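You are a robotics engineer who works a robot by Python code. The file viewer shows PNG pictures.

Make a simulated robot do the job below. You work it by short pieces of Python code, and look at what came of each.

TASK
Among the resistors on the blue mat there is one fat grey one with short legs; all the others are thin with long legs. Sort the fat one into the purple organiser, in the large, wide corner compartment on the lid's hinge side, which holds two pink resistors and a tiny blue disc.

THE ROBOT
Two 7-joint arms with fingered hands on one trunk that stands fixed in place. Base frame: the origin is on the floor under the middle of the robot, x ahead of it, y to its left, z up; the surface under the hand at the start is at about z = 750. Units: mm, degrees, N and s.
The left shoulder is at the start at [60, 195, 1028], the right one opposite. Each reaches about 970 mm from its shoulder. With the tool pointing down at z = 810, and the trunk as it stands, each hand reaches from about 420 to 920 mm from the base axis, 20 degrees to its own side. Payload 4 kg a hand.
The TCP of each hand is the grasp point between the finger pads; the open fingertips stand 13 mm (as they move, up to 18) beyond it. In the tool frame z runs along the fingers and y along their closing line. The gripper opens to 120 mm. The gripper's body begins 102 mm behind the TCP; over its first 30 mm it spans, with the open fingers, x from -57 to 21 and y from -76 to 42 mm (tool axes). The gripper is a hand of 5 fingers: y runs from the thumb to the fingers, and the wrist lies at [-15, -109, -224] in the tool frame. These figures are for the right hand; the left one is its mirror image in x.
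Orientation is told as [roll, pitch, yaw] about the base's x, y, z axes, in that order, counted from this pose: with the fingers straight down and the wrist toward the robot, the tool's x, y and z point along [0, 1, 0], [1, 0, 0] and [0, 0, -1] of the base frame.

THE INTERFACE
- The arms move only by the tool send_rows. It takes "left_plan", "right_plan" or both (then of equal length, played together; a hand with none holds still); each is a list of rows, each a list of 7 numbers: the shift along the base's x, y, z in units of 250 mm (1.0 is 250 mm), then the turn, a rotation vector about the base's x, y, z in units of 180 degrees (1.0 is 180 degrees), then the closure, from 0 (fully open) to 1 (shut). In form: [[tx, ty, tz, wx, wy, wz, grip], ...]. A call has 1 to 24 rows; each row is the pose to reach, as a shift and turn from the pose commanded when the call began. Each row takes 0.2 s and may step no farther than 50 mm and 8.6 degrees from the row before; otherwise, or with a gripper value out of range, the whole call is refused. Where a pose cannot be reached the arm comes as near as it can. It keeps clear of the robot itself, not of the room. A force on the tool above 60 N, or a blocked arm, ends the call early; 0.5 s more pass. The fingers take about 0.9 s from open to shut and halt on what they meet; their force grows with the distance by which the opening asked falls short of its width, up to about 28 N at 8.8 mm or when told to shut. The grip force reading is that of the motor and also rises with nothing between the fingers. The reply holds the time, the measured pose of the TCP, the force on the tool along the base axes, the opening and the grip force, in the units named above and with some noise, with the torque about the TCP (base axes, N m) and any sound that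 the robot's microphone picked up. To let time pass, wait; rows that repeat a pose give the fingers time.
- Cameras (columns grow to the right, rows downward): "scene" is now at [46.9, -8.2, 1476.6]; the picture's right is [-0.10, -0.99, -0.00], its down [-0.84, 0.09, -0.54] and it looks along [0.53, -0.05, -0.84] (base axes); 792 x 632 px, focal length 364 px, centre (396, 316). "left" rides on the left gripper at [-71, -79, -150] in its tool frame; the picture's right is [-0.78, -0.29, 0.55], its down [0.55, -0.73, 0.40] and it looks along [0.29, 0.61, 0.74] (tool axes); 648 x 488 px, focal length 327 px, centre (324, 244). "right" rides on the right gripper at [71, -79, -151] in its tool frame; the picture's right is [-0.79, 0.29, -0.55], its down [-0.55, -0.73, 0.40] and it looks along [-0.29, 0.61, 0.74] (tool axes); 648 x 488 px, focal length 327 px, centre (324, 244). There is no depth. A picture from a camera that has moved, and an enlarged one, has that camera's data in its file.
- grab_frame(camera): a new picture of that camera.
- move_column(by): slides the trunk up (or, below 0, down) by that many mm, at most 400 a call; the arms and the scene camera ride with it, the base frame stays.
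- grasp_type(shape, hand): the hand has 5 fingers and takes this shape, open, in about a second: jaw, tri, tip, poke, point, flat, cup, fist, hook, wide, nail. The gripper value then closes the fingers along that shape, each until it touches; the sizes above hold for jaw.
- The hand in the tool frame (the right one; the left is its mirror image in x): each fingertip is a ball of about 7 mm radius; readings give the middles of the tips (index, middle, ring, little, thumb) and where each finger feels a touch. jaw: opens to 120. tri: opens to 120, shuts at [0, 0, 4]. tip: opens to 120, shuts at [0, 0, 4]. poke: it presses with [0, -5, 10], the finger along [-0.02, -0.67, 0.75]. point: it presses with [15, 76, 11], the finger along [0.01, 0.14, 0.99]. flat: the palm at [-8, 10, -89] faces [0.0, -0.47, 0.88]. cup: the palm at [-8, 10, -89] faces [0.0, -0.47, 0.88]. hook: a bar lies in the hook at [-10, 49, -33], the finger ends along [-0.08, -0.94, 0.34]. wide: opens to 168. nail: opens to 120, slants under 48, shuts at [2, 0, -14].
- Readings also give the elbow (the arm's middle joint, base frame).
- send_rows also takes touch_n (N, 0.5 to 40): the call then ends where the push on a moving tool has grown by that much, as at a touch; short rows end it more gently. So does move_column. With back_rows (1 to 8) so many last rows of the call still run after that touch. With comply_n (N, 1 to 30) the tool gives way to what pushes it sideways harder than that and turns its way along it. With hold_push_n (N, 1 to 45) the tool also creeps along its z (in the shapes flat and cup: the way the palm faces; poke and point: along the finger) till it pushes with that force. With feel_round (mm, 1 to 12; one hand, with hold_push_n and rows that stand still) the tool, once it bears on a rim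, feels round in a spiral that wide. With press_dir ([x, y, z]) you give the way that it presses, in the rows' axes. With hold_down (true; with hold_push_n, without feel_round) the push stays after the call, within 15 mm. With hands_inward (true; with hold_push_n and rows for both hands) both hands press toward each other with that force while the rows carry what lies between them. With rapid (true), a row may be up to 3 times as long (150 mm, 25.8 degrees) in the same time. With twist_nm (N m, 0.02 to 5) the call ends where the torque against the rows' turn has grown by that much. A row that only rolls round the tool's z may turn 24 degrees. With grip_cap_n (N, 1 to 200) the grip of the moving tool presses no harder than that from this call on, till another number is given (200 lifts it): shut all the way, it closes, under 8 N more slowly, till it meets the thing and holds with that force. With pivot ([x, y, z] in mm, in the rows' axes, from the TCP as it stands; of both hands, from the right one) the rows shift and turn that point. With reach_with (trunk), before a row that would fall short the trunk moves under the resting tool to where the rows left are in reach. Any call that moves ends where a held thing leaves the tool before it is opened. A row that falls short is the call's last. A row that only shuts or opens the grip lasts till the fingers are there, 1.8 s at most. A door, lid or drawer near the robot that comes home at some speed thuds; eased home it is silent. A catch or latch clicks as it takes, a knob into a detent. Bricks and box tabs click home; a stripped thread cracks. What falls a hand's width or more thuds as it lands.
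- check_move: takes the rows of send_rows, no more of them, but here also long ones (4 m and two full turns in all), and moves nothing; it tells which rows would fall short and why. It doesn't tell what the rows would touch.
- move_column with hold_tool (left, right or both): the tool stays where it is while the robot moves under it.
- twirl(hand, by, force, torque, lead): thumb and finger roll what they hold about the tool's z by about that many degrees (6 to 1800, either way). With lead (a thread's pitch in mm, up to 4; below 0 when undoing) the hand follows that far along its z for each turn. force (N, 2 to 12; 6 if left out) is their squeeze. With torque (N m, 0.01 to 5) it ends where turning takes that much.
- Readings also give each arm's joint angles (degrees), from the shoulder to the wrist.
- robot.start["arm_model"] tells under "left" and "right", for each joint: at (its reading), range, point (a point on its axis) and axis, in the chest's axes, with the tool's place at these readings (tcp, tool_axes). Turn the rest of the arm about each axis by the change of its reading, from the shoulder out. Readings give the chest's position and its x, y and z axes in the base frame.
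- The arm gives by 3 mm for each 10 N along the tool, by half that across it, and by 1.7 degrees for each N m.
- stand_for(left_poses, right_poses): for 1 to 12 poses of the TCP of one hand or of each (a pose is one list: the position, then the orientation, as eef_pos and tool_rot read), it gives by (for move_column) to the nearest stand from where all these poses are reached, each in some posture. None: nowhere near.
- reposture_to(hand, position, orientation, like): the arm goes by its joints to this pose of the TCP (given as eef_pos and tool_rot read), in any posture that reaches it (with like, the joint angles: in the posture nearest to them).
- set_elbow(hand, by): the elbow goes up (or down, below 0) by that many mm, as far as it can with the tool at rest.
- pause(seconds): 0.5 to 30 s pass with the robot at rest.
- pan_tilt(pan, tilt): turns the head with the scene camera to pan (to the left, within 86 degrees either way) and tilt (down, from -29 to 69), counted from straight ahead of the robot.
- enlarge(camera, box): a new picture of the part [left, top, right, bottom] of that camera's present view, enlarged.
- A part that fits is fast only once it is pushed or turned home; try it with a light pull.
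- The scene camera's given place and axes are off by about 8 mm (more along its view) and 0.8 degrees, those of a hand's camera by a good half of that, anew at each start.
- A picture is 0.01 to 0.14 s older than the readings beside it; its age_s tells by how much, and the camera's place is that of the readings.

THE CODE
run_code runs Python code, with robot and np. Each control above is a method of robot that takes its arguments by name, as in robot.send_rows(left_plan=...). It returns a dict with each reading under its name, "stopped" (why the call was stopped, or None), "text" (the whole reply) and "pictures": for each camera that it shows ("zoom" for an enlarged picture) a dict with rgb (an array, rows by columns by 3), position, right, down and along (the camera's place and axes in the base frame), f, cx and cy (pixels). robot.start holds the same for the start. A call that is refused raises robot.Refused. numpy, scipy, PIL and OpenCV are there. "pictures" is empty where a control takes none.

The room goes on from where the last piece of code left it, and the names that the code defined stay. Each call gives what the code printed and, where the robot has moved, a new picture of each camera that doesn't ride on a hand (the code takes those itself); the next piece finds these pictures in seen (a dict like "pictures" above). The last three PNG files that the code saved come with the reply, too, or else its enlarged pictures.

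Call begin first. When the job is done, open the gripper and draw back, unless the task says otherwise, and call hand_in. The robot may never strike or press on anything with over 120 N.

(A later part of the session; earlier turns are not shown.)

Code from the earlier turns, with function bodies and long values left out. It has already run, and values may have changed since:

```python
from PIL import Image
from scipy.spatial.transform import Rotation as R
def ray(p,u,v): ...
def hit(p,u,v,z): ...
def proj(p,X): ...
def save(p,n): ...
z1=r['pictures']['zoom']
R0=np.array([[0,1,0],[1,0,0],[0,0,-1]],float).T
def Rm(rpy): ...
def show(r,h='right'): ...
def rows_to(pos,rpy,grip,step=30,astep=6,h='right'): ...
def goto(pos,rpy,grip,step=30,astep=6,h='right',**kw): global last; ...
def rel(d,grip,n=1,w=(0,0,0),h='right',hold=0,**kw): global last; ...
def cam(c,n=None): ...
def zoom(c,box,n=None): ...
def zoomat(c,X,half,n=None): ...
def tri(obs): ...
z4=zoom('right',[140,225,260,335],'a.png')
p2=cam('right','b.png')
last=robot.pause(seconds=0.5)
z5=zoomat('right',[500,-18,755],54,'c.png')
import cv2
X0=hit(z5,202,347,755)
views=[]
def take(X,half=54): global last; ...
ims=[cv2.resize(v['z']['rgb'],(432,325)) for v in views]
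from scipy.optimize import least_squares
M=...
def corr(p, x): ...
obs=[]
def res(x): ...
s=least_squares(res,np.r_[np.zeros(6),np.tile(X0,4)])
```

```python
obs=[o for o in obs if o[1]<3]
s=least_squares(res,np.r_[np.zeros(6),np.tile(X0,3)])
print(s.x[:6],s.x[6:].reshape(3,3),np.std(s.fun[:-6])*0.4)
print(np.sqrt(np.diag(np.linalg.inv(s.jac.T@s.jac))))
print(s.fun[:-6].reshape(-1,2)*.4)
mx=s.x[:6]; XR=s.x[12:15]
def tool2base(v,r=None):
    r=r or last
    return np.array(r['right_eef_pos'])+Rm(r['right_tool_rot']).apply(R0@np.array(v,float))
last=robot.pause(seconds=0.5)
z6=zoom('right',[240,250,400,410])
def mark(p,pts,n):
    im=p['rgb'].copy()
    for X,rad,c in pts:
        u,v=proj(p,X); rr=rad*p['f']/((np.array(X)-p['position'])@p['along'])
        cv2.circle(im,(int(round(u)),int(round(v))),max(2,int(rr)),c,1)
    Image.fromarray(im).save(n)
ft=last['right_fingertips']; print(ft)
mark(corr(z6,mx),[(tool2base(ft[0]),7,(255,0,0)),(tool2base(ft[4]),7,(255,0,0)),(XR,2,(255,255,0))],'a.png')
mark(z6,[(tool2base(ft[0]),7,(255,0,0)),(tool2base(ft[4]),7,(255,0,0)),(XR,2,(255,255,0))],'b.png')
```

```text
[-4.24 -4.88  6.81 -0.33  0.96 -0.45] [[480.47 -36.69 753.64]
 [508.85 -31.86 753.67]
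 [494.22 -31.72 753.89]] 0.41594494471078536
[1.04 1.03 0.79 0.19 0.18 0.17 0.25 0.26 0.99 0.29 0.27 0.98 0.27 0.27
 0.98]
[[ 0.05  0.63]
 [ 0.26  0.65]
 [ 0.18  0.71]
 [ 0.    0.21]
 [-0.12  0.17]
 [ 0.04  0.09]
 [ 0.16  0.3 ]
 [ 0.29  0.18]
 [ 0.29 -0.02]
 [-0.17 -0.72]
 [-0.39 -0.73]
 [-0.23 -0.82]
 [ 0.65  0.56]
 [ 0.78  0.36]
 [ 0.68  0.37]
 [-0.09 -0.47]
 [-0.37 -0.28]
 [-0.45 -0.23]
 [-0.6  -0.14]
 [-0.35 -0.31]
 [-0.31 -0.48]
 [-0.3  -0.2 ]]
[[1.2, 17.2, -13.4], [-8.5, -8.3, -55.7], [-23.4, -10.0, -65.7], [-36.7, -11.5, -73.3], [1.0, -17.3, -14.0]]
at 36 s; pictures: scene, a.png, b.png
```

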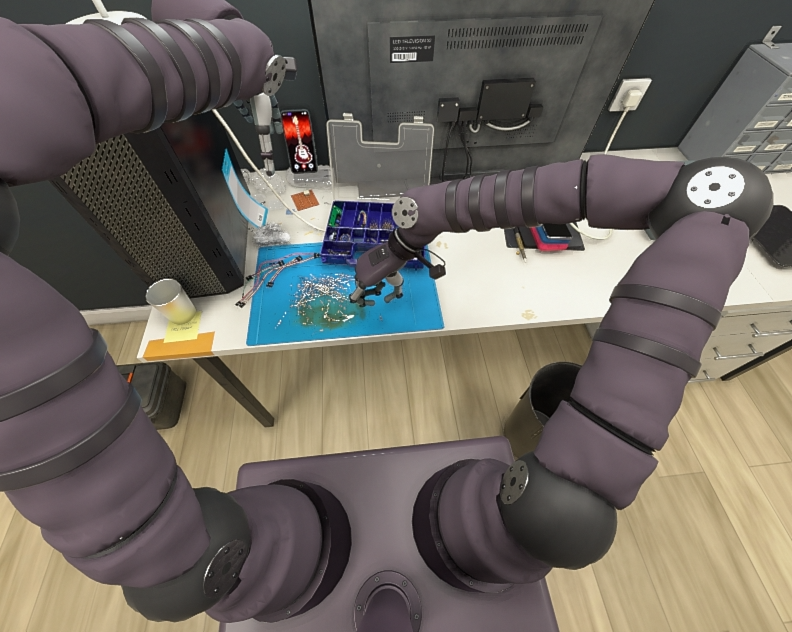

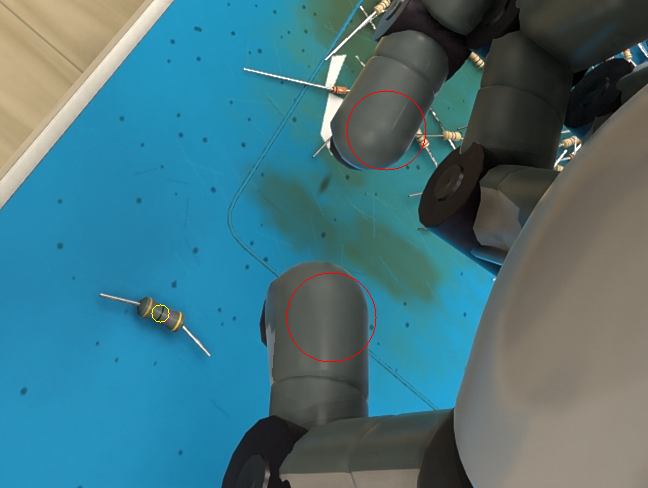

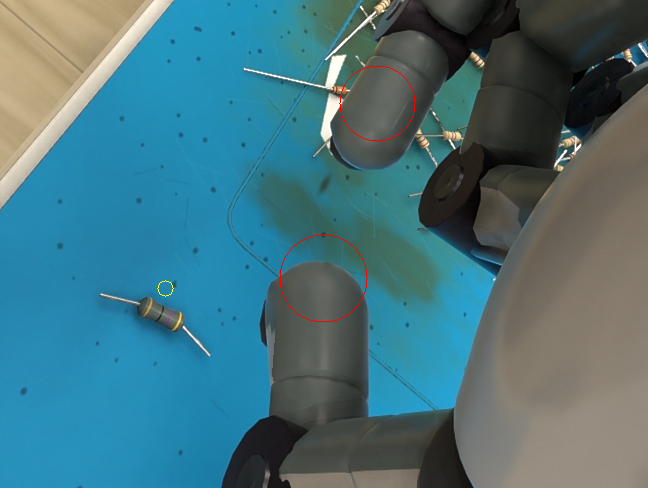

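```python
G=0.875
rpy=[0,0,100]
off=Rm(rpy).apply(R0@np.array([2.5,-0.5,0]))
T=np.array([XR[0]-off[0],XR[1]-off[1],768]); print(T)
goto(T,rpy,G,step=12)
goto(T,rpy,G)
last=robot.pause(seconds=0.6); show(last)
ft=last['right_fingertips']; print(ft)
z7=zoom('right',[255,270,375,380])
mid=(np.array(ft[0])+ft[4])/2
pm=tool2base(mid); print(pm)
mark(corr(z7,mx),[(tool2base(ft[0]),7,(255,0,0)),(tool2base(ft[4]),7,(255,0,0)),(XR,2,(255,255,0)),([pm[0],pm[1],754],0.5,(0,255,0))],'a.png')
zs=zoom('scene',[355,290,415,338],'b.png')
```

```text
[496.6  -30.79 768.  ]
t 37.5 stop None pos [494.9, -29.9, 765.6] rot [0.1, 0.0, 100.0] F [0.0, -0.6, -0.3] open 15.3 gf 0.0
t 38.4 stop None pos [496.2, -32.3, 769.0] rot [0.1, 0.0, 100.0] F [-0.4, 0.2, 0.5] open 15.3 gf 0.1
t 39.0 stop None pos [496.3, -32.2, 769.3] rot [0.1, 0.0, 100.0] F [-0.3, 0.7, 0.1] open 15.3 gf 0.0
[[2.3, 14.9, -13.0], [-8.1, -6.8, -55.8], [-23.4, -10.0, -65.7], [-36.7, -11.5, -73.3], [1.9, -15.2, -14.7]]
[494.28 -32.71 783.15]
at 39 s; pictures: scene, a.png, b.png
```

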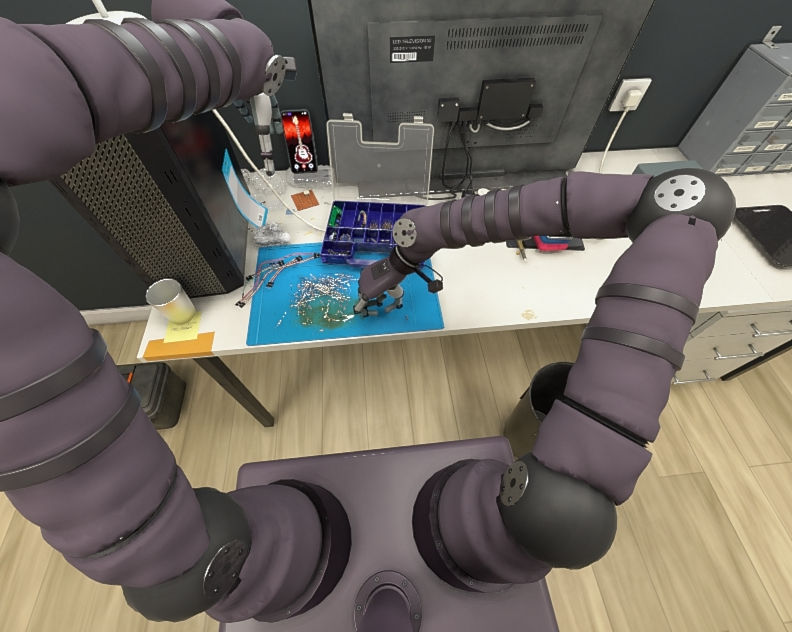

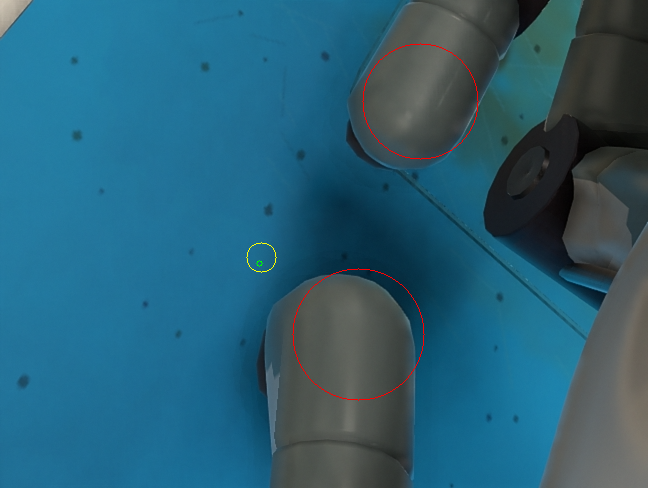

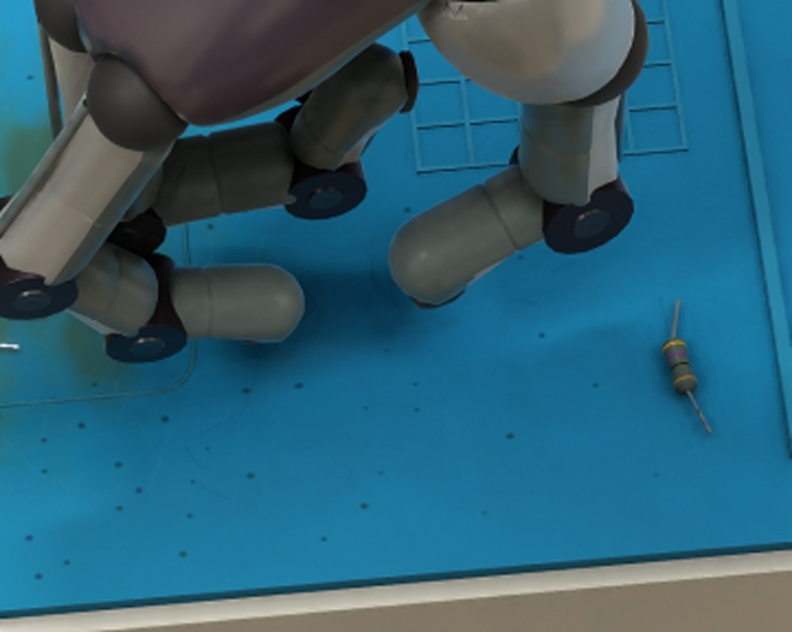

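```python
print(hit(zs,681,366,755)-hit(z1,393,320,755))
Xn=XR+hit(zs,681,366,755)-hit(z1,393,320,755)
rel([0,0,50],G,n=3)
print(last['text'])
za=zoom('scene',[385,298,425,330])
last=robot.pause(seconds=3)
zc=zoom('scene',[385,298,425,330])
Image.fromarray(np.hstack([za['rgb'],zc['rgb']])).save('a.png')
cam('right','b.png')
zoom('scene',[230,180,470,360],'c.png')
```

```text
[ -4.6 -59.9   0. ]
t 40.1 stop None pos [496.4, -31.0, 819.0] rot [0.0, 0.0, 100.0] F [-0.4, -0.5, -0.2] open 15.3 gf 0.0
clock: 40.1
left_eef_pos: [685.5, 144.5, 1073.0]
left_tool_rot: [0.0, 0.0, -0.1]
left_force: [-0.2, 0.1, -0.2]
left_torque: [0.0, -0.03, -0.04]
left_opening: 119.7
left_grip_force: 0.1
left_shape: jaw
left_fingertips: [[-6.2, 66.9, 4.5], [11.0, 67.9, 5.1], [28.1, 67.8, -0.3], [42.9, 69.2, -18.0], [-0.5, -66.0, 1.9]]
left_joint angles: [-22.5, 23.0, -4.7, 90.6, -40.0, 41.3, 36.8]
left_elbow: [220.8, 242.8, 1338.9]
right_eef_pos: [496.4, -31.0, 819.0]
right_tool_rot: [0.0, 0.0, 100.0]
right_force: [-0.4, -0.5, -0.2]
right_torque: [0.01, 0.0, 0.02]
right_opening: 15.3
right_grip_force: 0.0
right_shape: nail
right_fingertips: [[2.3, 14.9, -13.0], [-8.1, -6.8, -55.8], [-23.4, -10.0, -65.7], [-36.7, -11.5, -73.3], [1.9, -15.2, -14.7]]
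right_joint angles: [28.9, 44.7, 54.0, 114.9, -27.4, 39.7, -61.1]
right_elbow: [303.2, -372.3, 1215.0]
right joints allow a turn about the tool's z of: [120.0, -160.0]
trunk travel left (down, up): [-450.0, 140.0]
chest position: [2.7, -0.3, 1027.3]
chest axes: [[1.0, 0.0, -0.0022], [0.0, 1.0, 0.0002], [0.0022, -0.0002, 1.0]]
head pan, tilt: [-5.8, 57.6]
at 43 s; pictures: scene, a.png, b.png, c.png
```

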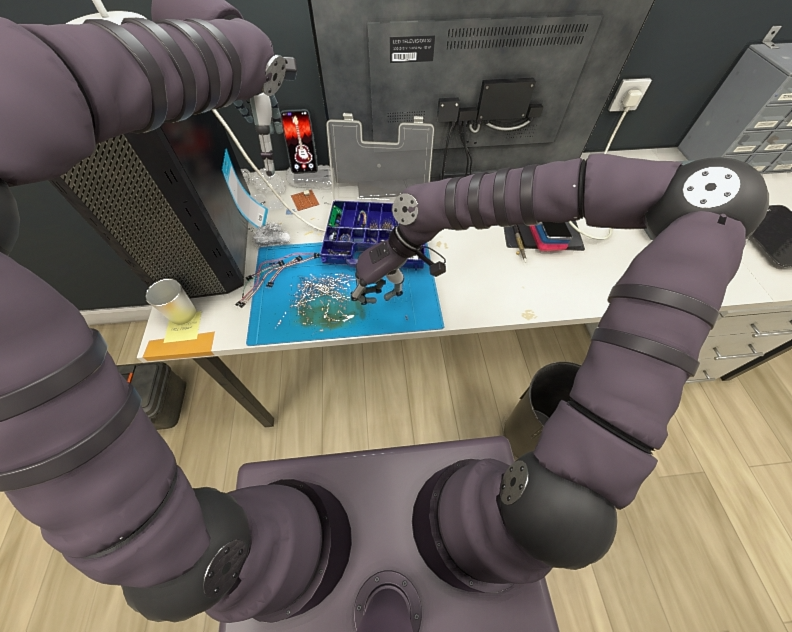

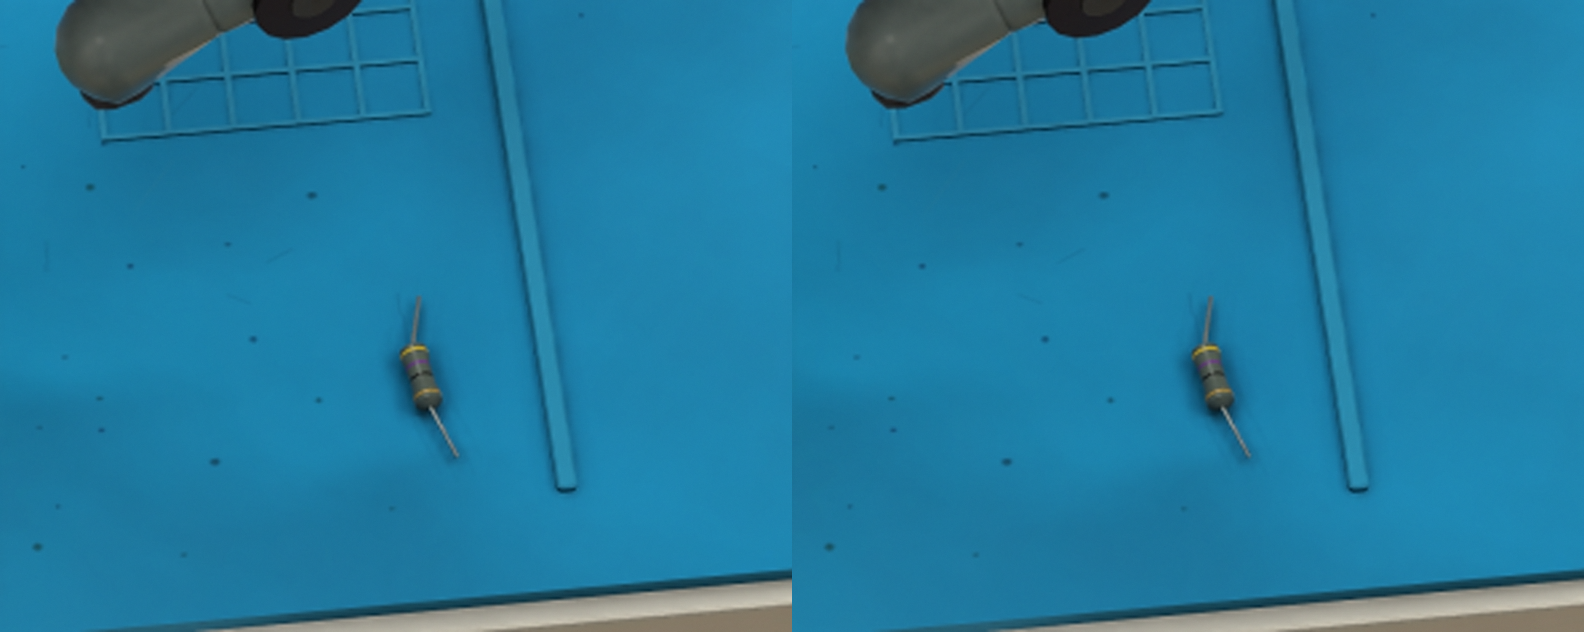

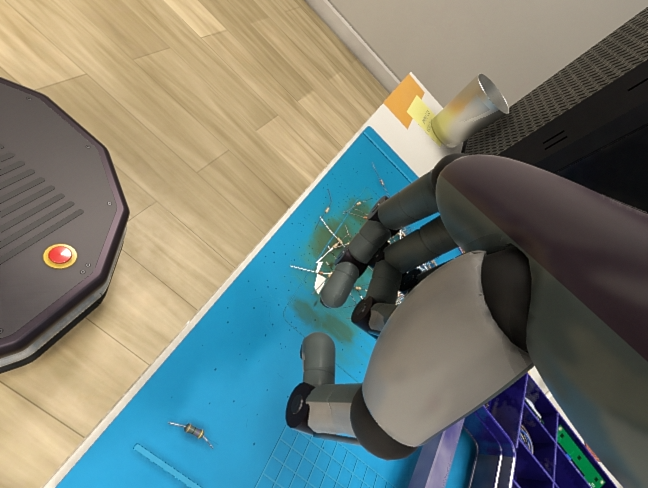

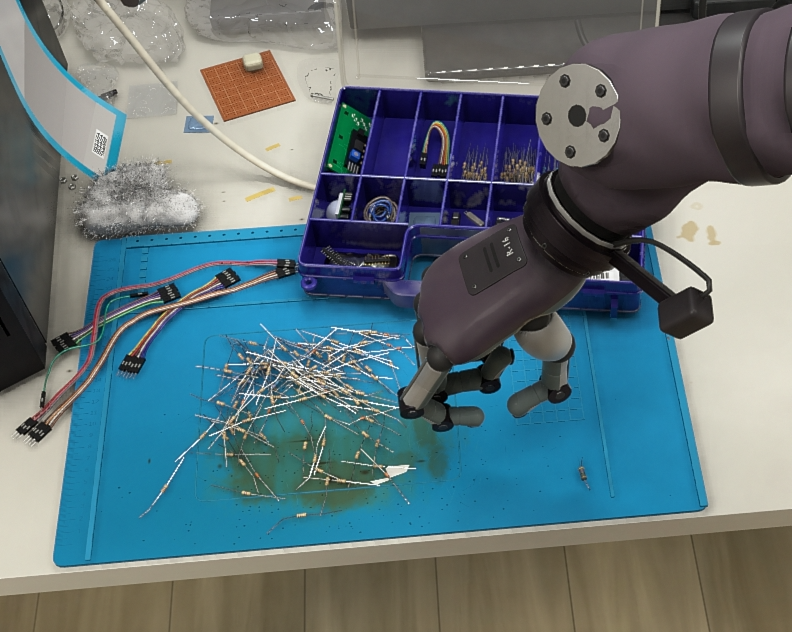

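```python
def body(p):
    im=p['rgb'].astype(int)
    m=((im[...,2]-im[...,0])<35).astype(np.uint8)
    m=cv2.morphologyEx(m,cv2.MORPH_CLOSE,np.ones((5,5)))
    m=cv2.morphologyEx(m,cv2.MORPH_OPEN,cv2.getStructuringElement(cv2.MORPH_ELLIPSE,(17,17)))
    n,l,st,c=cv2.connectedComponentsWithStats(m)
    k=1+np.argmin(np.linalg.norm(c[1:]-[im.shape[1]/2,im.shape[0]/2],axis=1))
    return c[k],st[k]
goto([Xn[0]-off[0],Xn[1]-off[1],805],rpy,G,step=15)
last=robot.pause(seconds=0.6); show(last)
p=corr(cam('right'),mx); u,v=proj(p,Xn)
z8=zoom('right',[u-54,v-41,u+54,v+41],'a.png')
c,st=body(z8); print(c,st,hit(corr(z8,mx),*c,754),Xn)
c,st=body(views[7]['z']); print(c,st,hit(corr(views[7]['z'],mx),*c,754),XR)
```

```text
t 44.6 stop None pos [491.9, -91.0, 804.7] rot [0.1, -0.2, 100.0] F [-0.4, -0.2, -0.1] open 15.3 gf 0.0
t 45.2 stop None pos [492.2, -91.4, 804.9] rot [-0.2, -0.2, 100.0] F [-0.6, -0.3, 0.1] open 15.3 gf 0.1
[321.24 234.36] [ 275  197   94   76 3572] [488.72 -90.94 754.  ] [489.62 -91.62 753.89]
[339.6  253.37] [ 294  221   92   67 3227] [494.46 -31.82 754.  ] [494.22 -31.72 753.89]
at 45 s; pictures: scene, a.png
```

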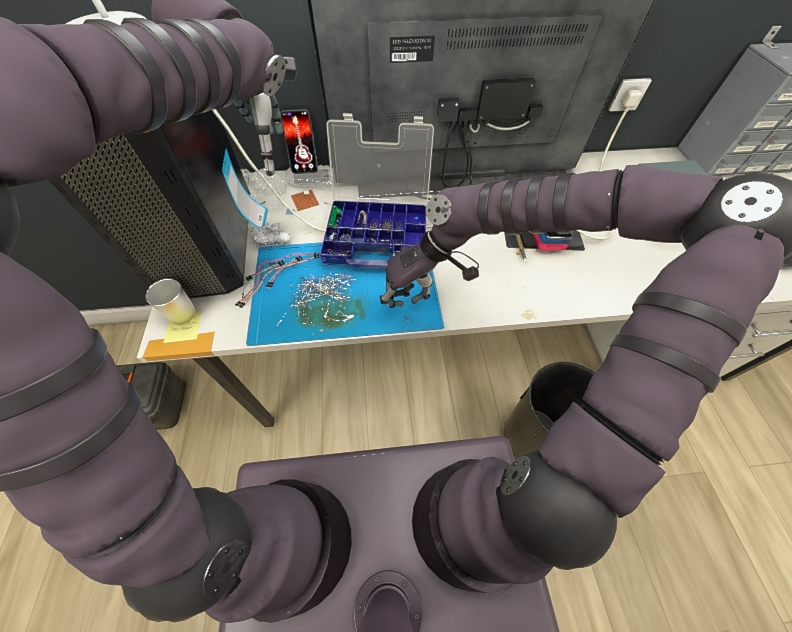

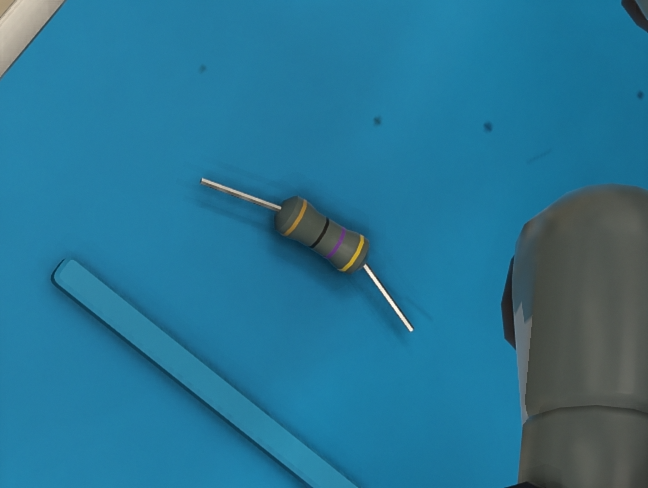

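```python
q=corr(z8,mx)
a=hit(q,366,265,754);b=hit(q,280,208,754);print(a,b,np.degrees(np.arctan2(*(a-b)[[1,0]])))
XR=np.array([488.6,-90.9,754])
rpy=[0,0,96]
off=Rm(rpy).apply(R0@np.array([2.5,-0.3,0]))
T=np.array([XR[0]-off[0],XR[1]-off[1],758]); print(T)
goto(T,rpy,G,step=6)
last=robot.pause(seconds=0.6); show(last)
ft=last['right_fingertips']; print(ft)
z7=zoom('right',[255,270,375,380])
mid=(np.array(ft[0])+ft[4])/2
pm=tool2base(mid); print(pm)
mark(corr(z7,mx),[(tool2base(ft[0]),7,(255,0,0)),(tool2base(ft[4]),7,(255,0,0)),(XR,2,(255,255,0)),([pm[0],pm[1],754],0.5,(0,255,0))],'a.png')
zs=zoom('scene',[382,294,432,334],'b.png')
```

```text
[494.88 -90.37 754.  ] [483.23 -91.61 754.  ] 6.029117538037702
[491.05 -90.34 758.  ]
t 47.4 stop None pos [491.2, -90.7, 758.3] rot [0.1, -0.1, 96.0] F [-0.8, 0.7, 0.5] open 15.3 gf 0.0
t 48.0 stop None pos [491.3, -91.0, 758.1] rot [0.0, -0.1, 96.0] F [-0.2, 0.7, 0.3] open 15.3 gf 0.0
[[2.3, 14.9, -13.0], [-8.1, -6.8, -55.8], [-23.4, -10.0, -65.7], [-36.7, -11.5, -73.3], [1.9, -15.2, -14.7]]
[489.23 -91.39 771.95]
at 48 s; pictures: scene, a.png, b.png
```

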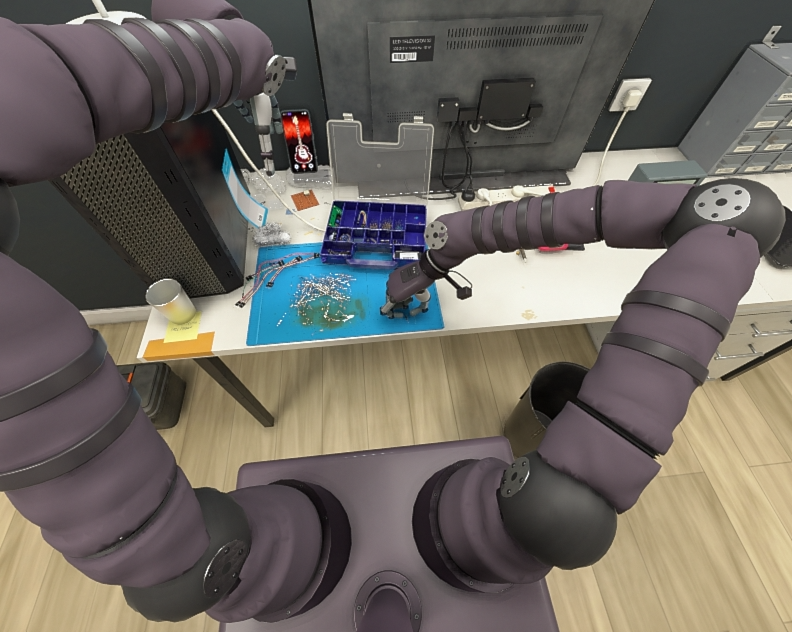

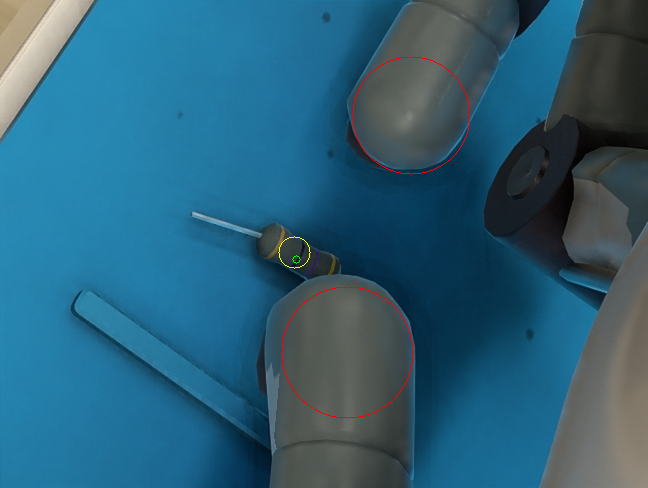

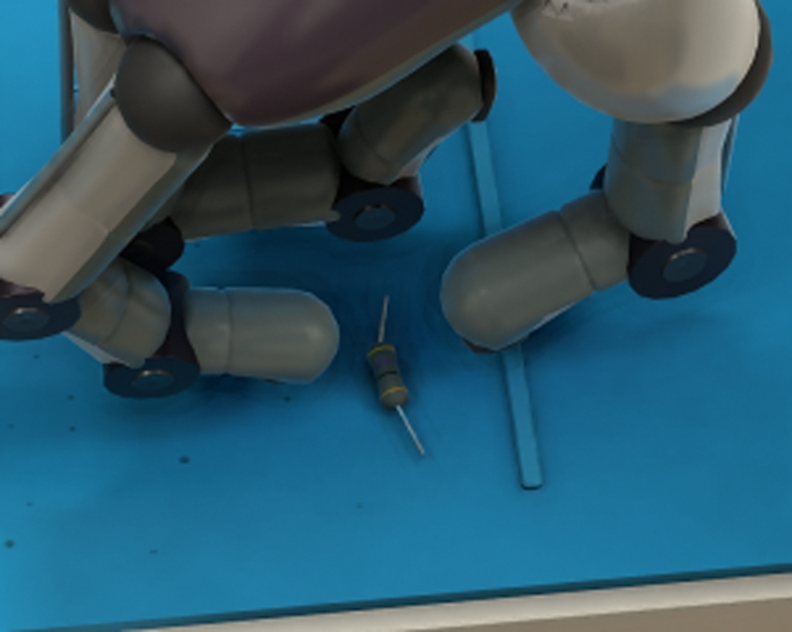

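```python
rel([0,0,-6],G,n=2)
rel([0,0,-12],G,n=8,touch_n=2)
last=robot.pause(seconds=0.5); print(last['text'][last['text'].find('right_eef'):])
z7=zoom('right',[255,270,375,380],'a.png')
zs=zoom('scene',[382,294,432,334],'b.png')
```

```text
t 48.9 stop None pos [492.5, -89.9, 752.4] rot [0.0, -0.1, 96.0] F [0.5, 0.0, -1.0] open 15.3 gf 0.0
t 50.5 stop stopped in row 6 (right hand): the force on the tool changed by as much as was asked; the commanded pose now lies on the row's line, as far along as the tool got pos [492.6, -90.8, 746.9] rot [0.0, 0.0, 96.0] F [-0.5, -0.1, 0.2] open 15.3 gf 0.1
right_eef_pos: [492.5, -90.8, 747.0]
right_tool_rot: [0.0, 0.0, 96.0]
right_force: [0.3, -0.1, 0.8]
right_mean force: [-0.1, 0.15, 0.41]
right_torque: [-0.03, -0.01, 0.0]
right_opening: 15.3
right_grip_force: 0.1
right_shape: nail
right_fingertips: [[2.3, 14.9, -13.0], [-8.1, -6.8, -55.8], [-23.4, -10.0, -65.7], [-36.7, -11.5, -73.3], [1.9, -15.2, -14.7]]
right_touch: [-, -, -, -, [2.4, -18.7, -6.4]]
right_joint angles: [35.1, 47.2, 47.7, 118.1, -30.2, 32.8, -66.4]
right_elbow: [301.5, -399.7, 1187.6]
trunk travel left (down, up): [-450.0, 140.0]
chest position: [2.7, -0.4, 1027.3]
chest axes: [[1.0, 0.0, -0.0022], [0.0, 1.0, 0.0003], [0.0022, -0.0003, 1.0]]
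head pan, tilt: [-5.8, 57.6]
at 51 s; pictures: scene, a.png, b.png
```

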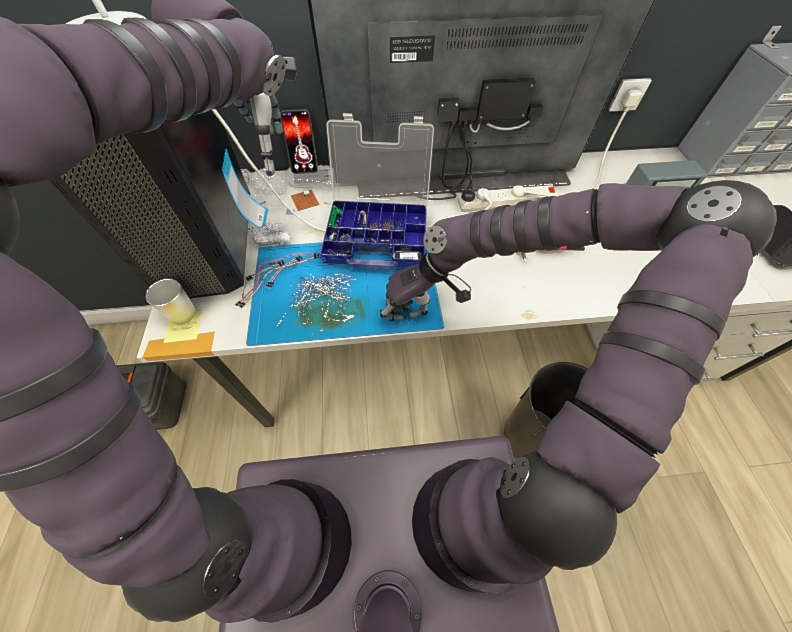

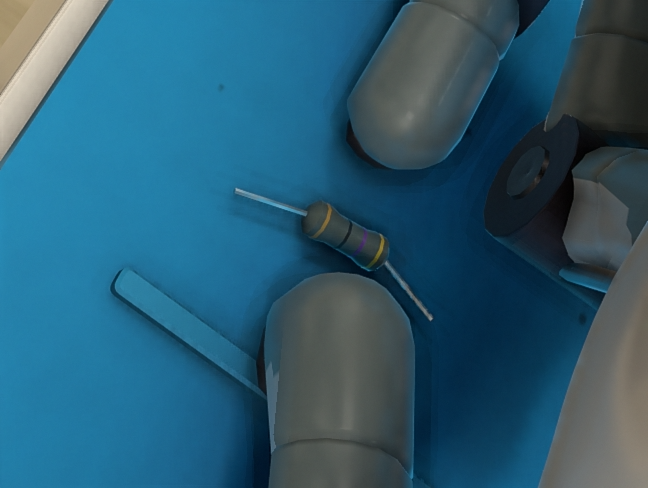

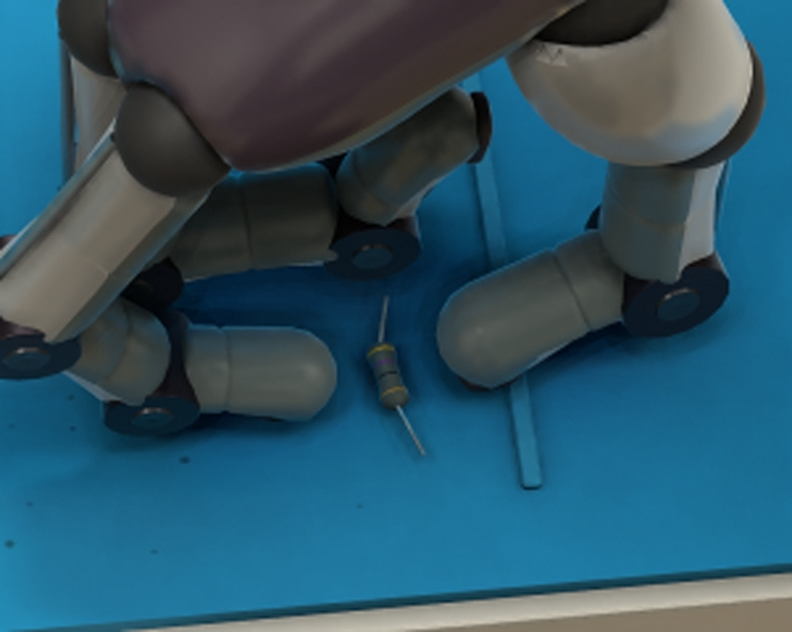

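```python
def base2tool(X,r=None):
    r=r or last
    return R0.T@Rm(r['right_tool_rot']).inv().apply(np.array(X)-r['right_eef_pos'])
for k in range(3):
    z=zoom('right',[255,270,375,380]); q=corr(z,mx)
    print(z['position'],base2tool(hit(q,346,236,754.3)),base2tool(hit(q,408,110,760)),base2tool(hit(q,340,345,761.7)), base2tool(hit(q,358,155,753.5)))
print(base2tool(hit(q,200,330,753.4)))
```

```text
[ 429.5 -176.2  898.5] [ 4.45  0.61 -7.3 ] [  4.82  15.96 -13.  ] [  4.87 -14.38 -14.7 ] [ 5.93 10.97 -6.5 ]
[ 429.5 -176.2  898.5] [ 4.45  0.61 -7.3 ] [  4.82  15.96 -13.  ] [  4.87 -14.38 -14.7 ] [ 5.93 10.97 -6.5 ]
[ 429.5 -176.2  898.5] [ 4.45  0.61 -7.3 ] [  4.82  15.96 -13.  ] [  4.87 -14.38 -14.7 ] [ 5.93 10.97 -6.5 ]
[ 16.89 -17.17  -6.4 ]
at 51 s; pictures: 116_zoom.png, 117_zoom.png, 118_zoom.png
```

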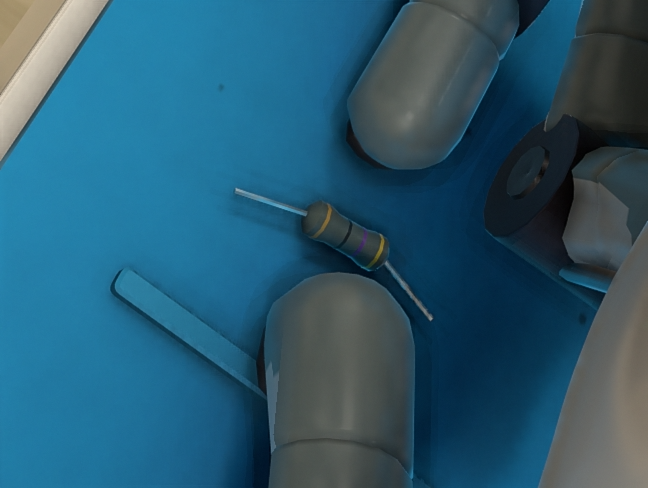

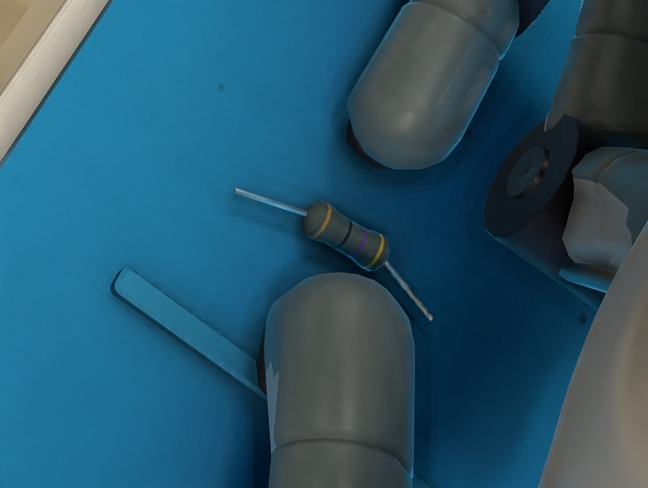

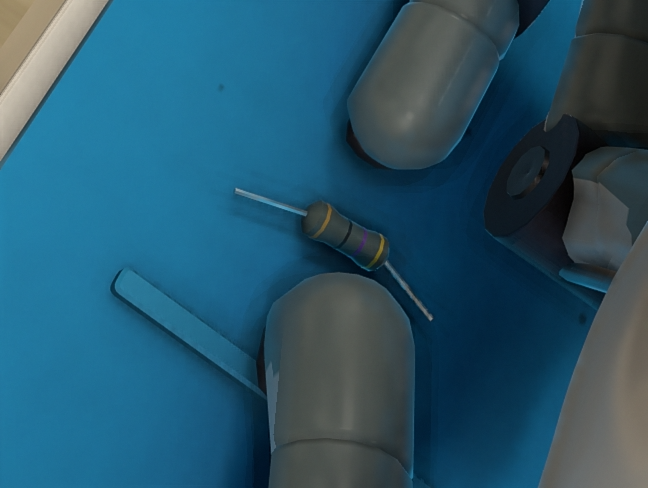

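```python
rel([0,0,0],0.94,hold=1,grip_cap_n=5); print(last['right_fingertips'],last.get('right_touch'))
rel([0,0,0],0.94,n=1,hold=5,hold_push_n=3); print(last['right_fingertips'],last.get('right_touch'))
z7=zoom('right',[255,270,375,380],'a.png')
zs=zoom('scene',[382,294,432,334],'b.png')
```

```text
t 52.3 stop None pos [492.5, -90.8, 746.9] rot [0.0, -0.1, 96.0] F [-0.1, -0.4, -0.5] open 6.9 gf 0.1
[[1.8, 11.0, -12.7], [-7.8, -7.7, -56.7], [-23.4, -10.0, -65.7], [-36.7, -11.5, -73.3], [2.5, -10.5, -13.9]] None
t 53.7 stop None pos [492.6, -90.8, 747.4] rot [0.0, -0.1, 96.0] F [-1.3, 0.4, 1.6] open 8.0 gf 0.0
[[1.8, 11.0, -12.7], [-7.8, -7.7, -56.7], [-23.4, -10.0, -65.7], [-36.7, -11.5, -73.3], [2.2, -12.2, -13.9]] [[4.0, 15.6, -6.0], None, None, None, [4.7, -17.5, -7.6]]
at 54 s; pictures: scene, a.png, b.png
```

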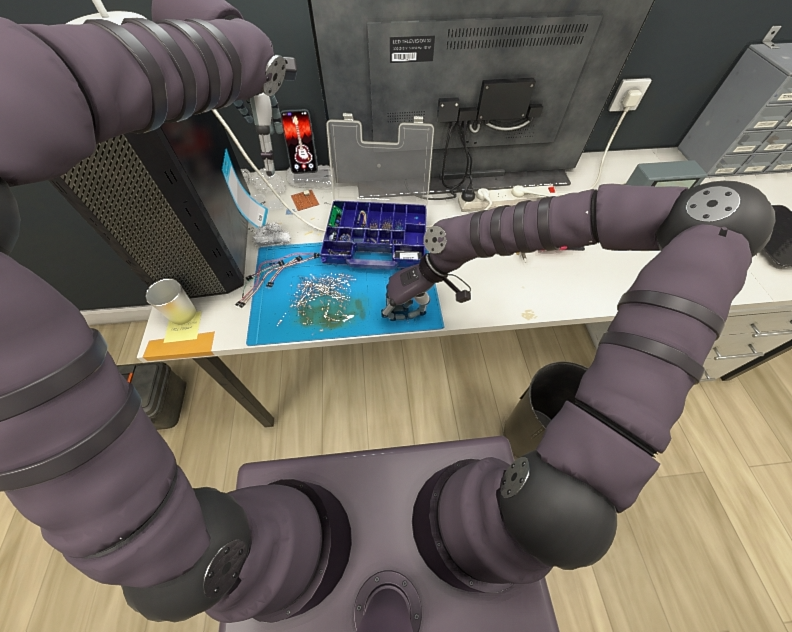

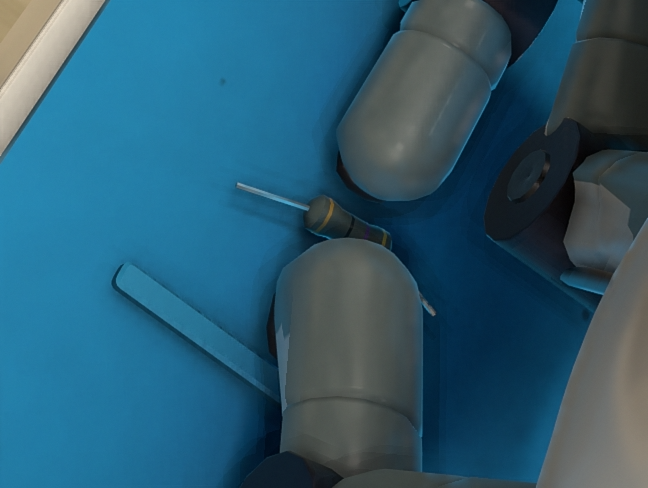

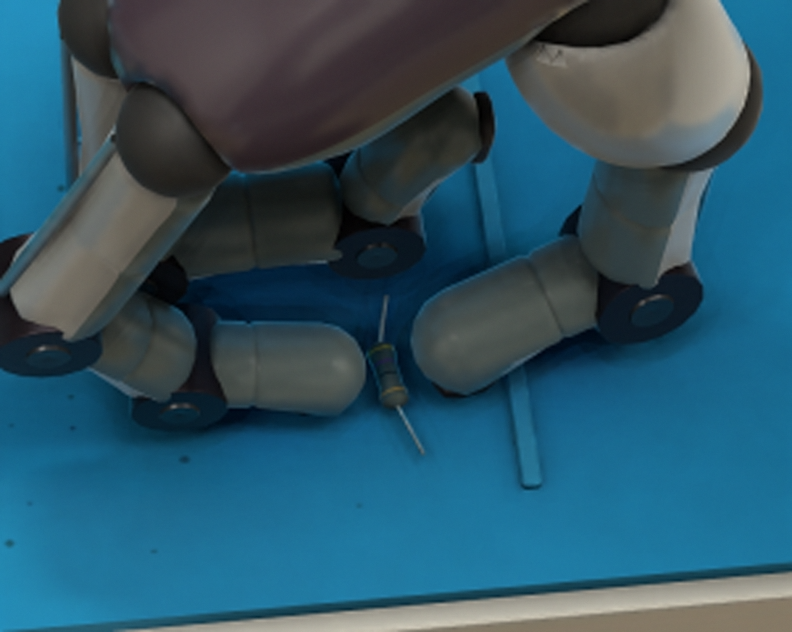

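```python
rel([0,0,0],1.0,n=1,hold=4,hold_push_n=3,grip_cap_n=5); print(last['right_fingertips'],last.get('right_touch'))
z7=zoom('right',[255,270,375,380],'a.png')
zs=zoom('scene',[382,294,432,334],'b.png')
```

```text
t 55.4 stop None pos [491.4, -89.7, 747.2] rot [0.1, -0.1, 96.0] F [-0.5, 1.3, 3.7] open 1.1 gf 5.3
[[2.8, 5.2, -13.9], [-8.2, -7.3, -66.1], [-23.8, -8.3, -76.1], [-36.8, -7.4, -81.3], [1.5, -9.3, -15.4]] [[2.4, 4.4, -7.9], None, None, None, [0.0, -2.7, -9.3]]
at 55 s; pictures: scene, a.png, b.png
```

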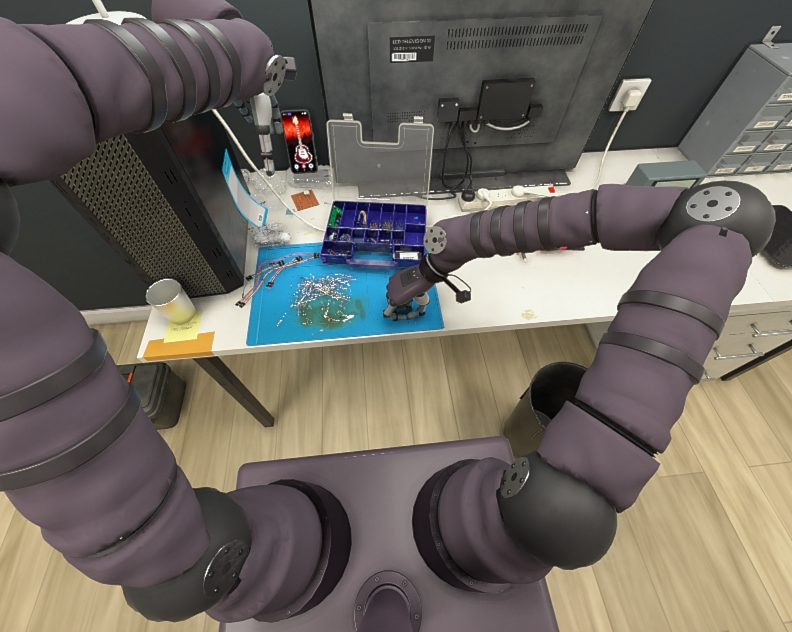

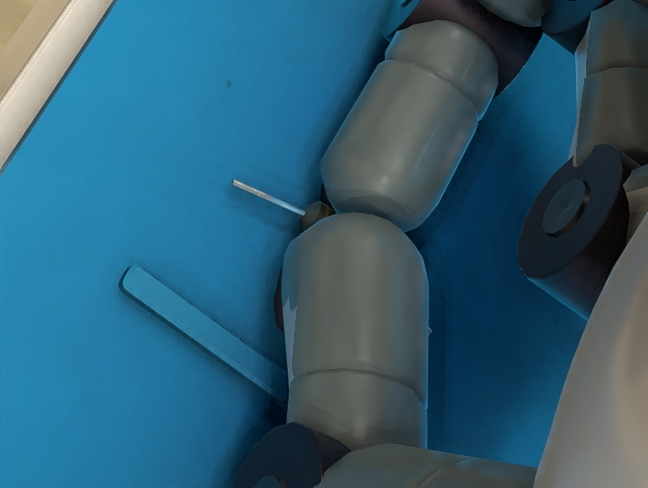

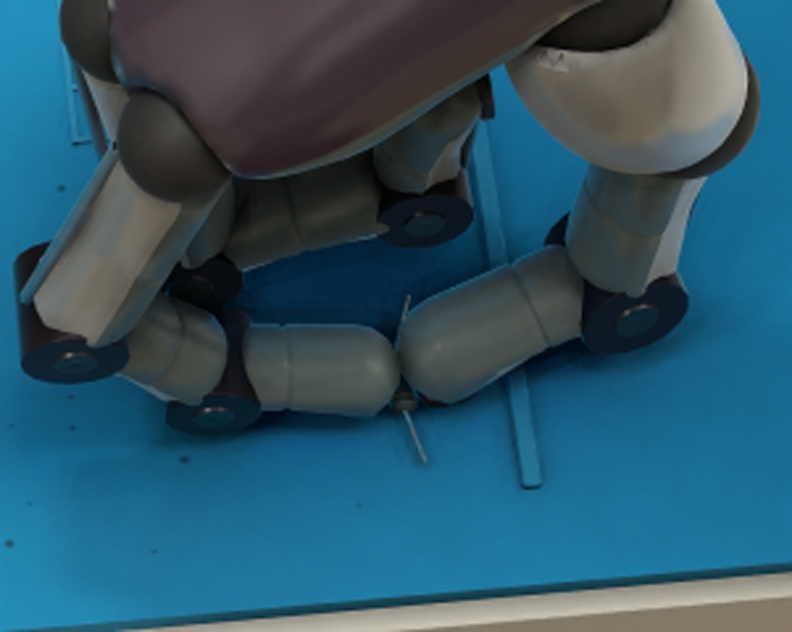

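```python
rel([0,0,16],1.0,n=3); print(last['right_fingertips'],last.get('right_touch'))
z7=zoom('right',[255,270,375,380],'a.png')
zs=zoom('scene',[382,294,432,334],'b.png')
```

```text
t 56.5 stop None pos [492.0, -90.7, 761.8] rot [0.0, 0.0, 96.0] F [-0.1, 0.8, 0.3] open 0.4 gf 4.8
[[2.5, 6.0, -12.3], [-7.9, -6.8, -68.0], [-23.8, -8.3, -76.1], [-36.8, -7.4, -81.3], [1.5, -9.3, -15.4]] [[-0.3, -0.4, -9.1], None, None, None, [-0.3, -2.9, -8.9]]
at 56 s; pictures: scene, a.png, b.png
```

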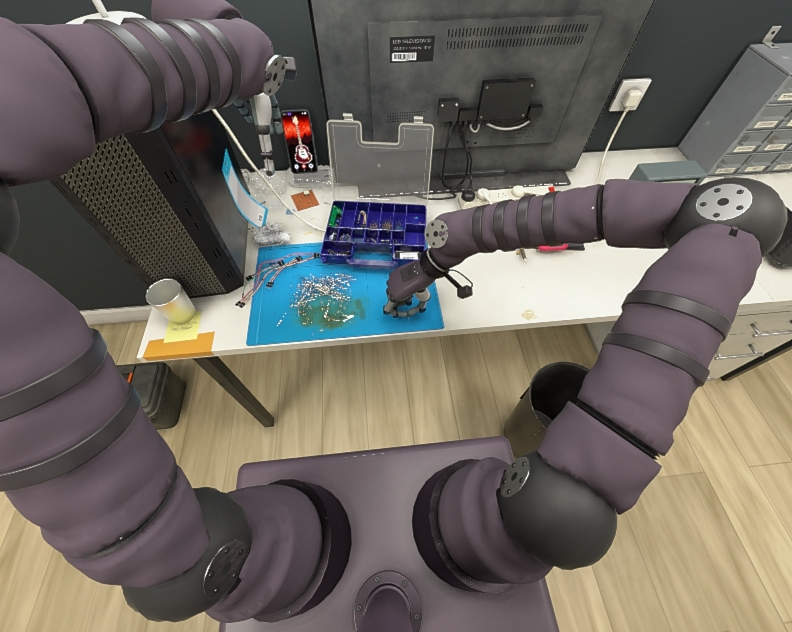

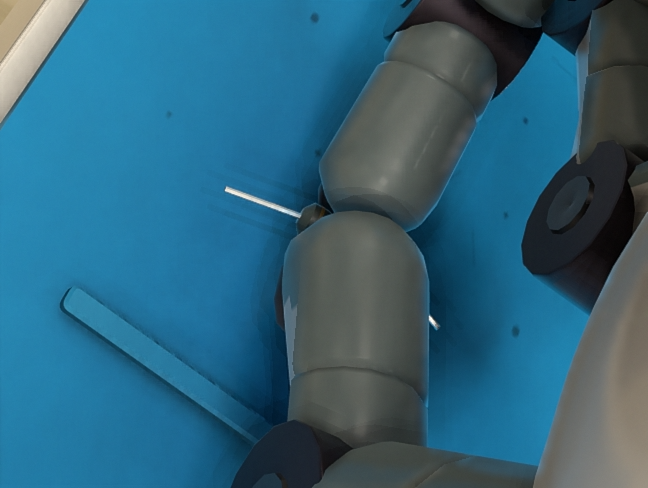

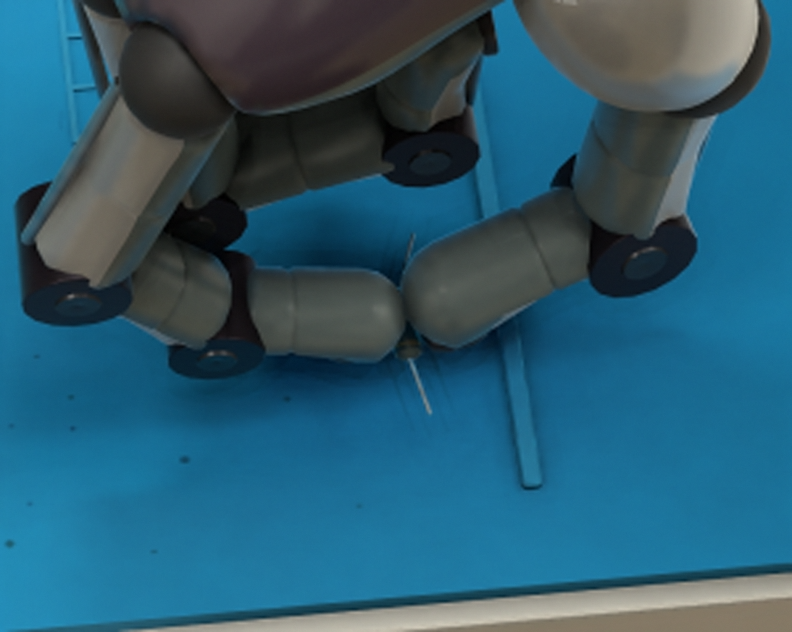

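```python
rel([0,0,88],1.0,n=11)
zoom('right',[255,270,375,380],'b.png')
print(robot.check_move(right_plan=rows_to([600,-170,865],[0,0,0],1.0,step=10,astep=4.2))['text'])
goto([600,-170,865],[0,0,0],1.0,step=10,astep=4.2)
last=robot.pause(seconds=0.5); print(last.get('right_touch'),last['right_joint angles'])
p5=cam('right','a.png')
q4=corr(z4,mx)
for zz in (795,800):
  for uv in [(347,88),(488,203),(311,410),(148,284)]: print(zz,hit(q4,*uv,zz))
zoom('right',[255,270,375,380],'c.png')
```

```text
t 59.1 stop None pos [491.0, -90.0, 849.5] rot [0.0, -0.1, 96.0] F [-0.7, -0.3, 0.8] open 0.3 gf 4.7
every row is in reach
right fingertips at the last pose, as now bent (base frame): [[608.0, -168.0, 878.0], [596.0, -178.0, 933.0], [595.0, -194.0, 942.0], [594.0, -207.0, 947.0], [594.0, -168.0, 880.0]]
t 64.4 stop None pos [601.7, -170.2, 865.1] rot [-0.3, 0.2, 0.0] F [0.0, 0.2, 0.7] open 0.0 gf 5.1
[[1.5, 0.5, -8.2], None, None, None, [1.3, -2.9, -9.6]] [-51.4, 37.3, -47.9, 118.7, -6.7, 1.4, 17.9]
795 [ 836.6  -133.22  795.  ]
795 [ 829.22 -183.47  795.  ]
795 [ 753.6  -170.61  795.  ]
795 [ 761.57 -120.8   795.  ]
800 [ 833.89 -133.1   800.  ]
800 [ 826.6 -182.7  800. ]
800 [ 751.97 -170.01  800.  ]
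800 [ 759.83 -120.85  800.  ]
at 65 s; pictures: scene, b.png, a.png, c.png
```

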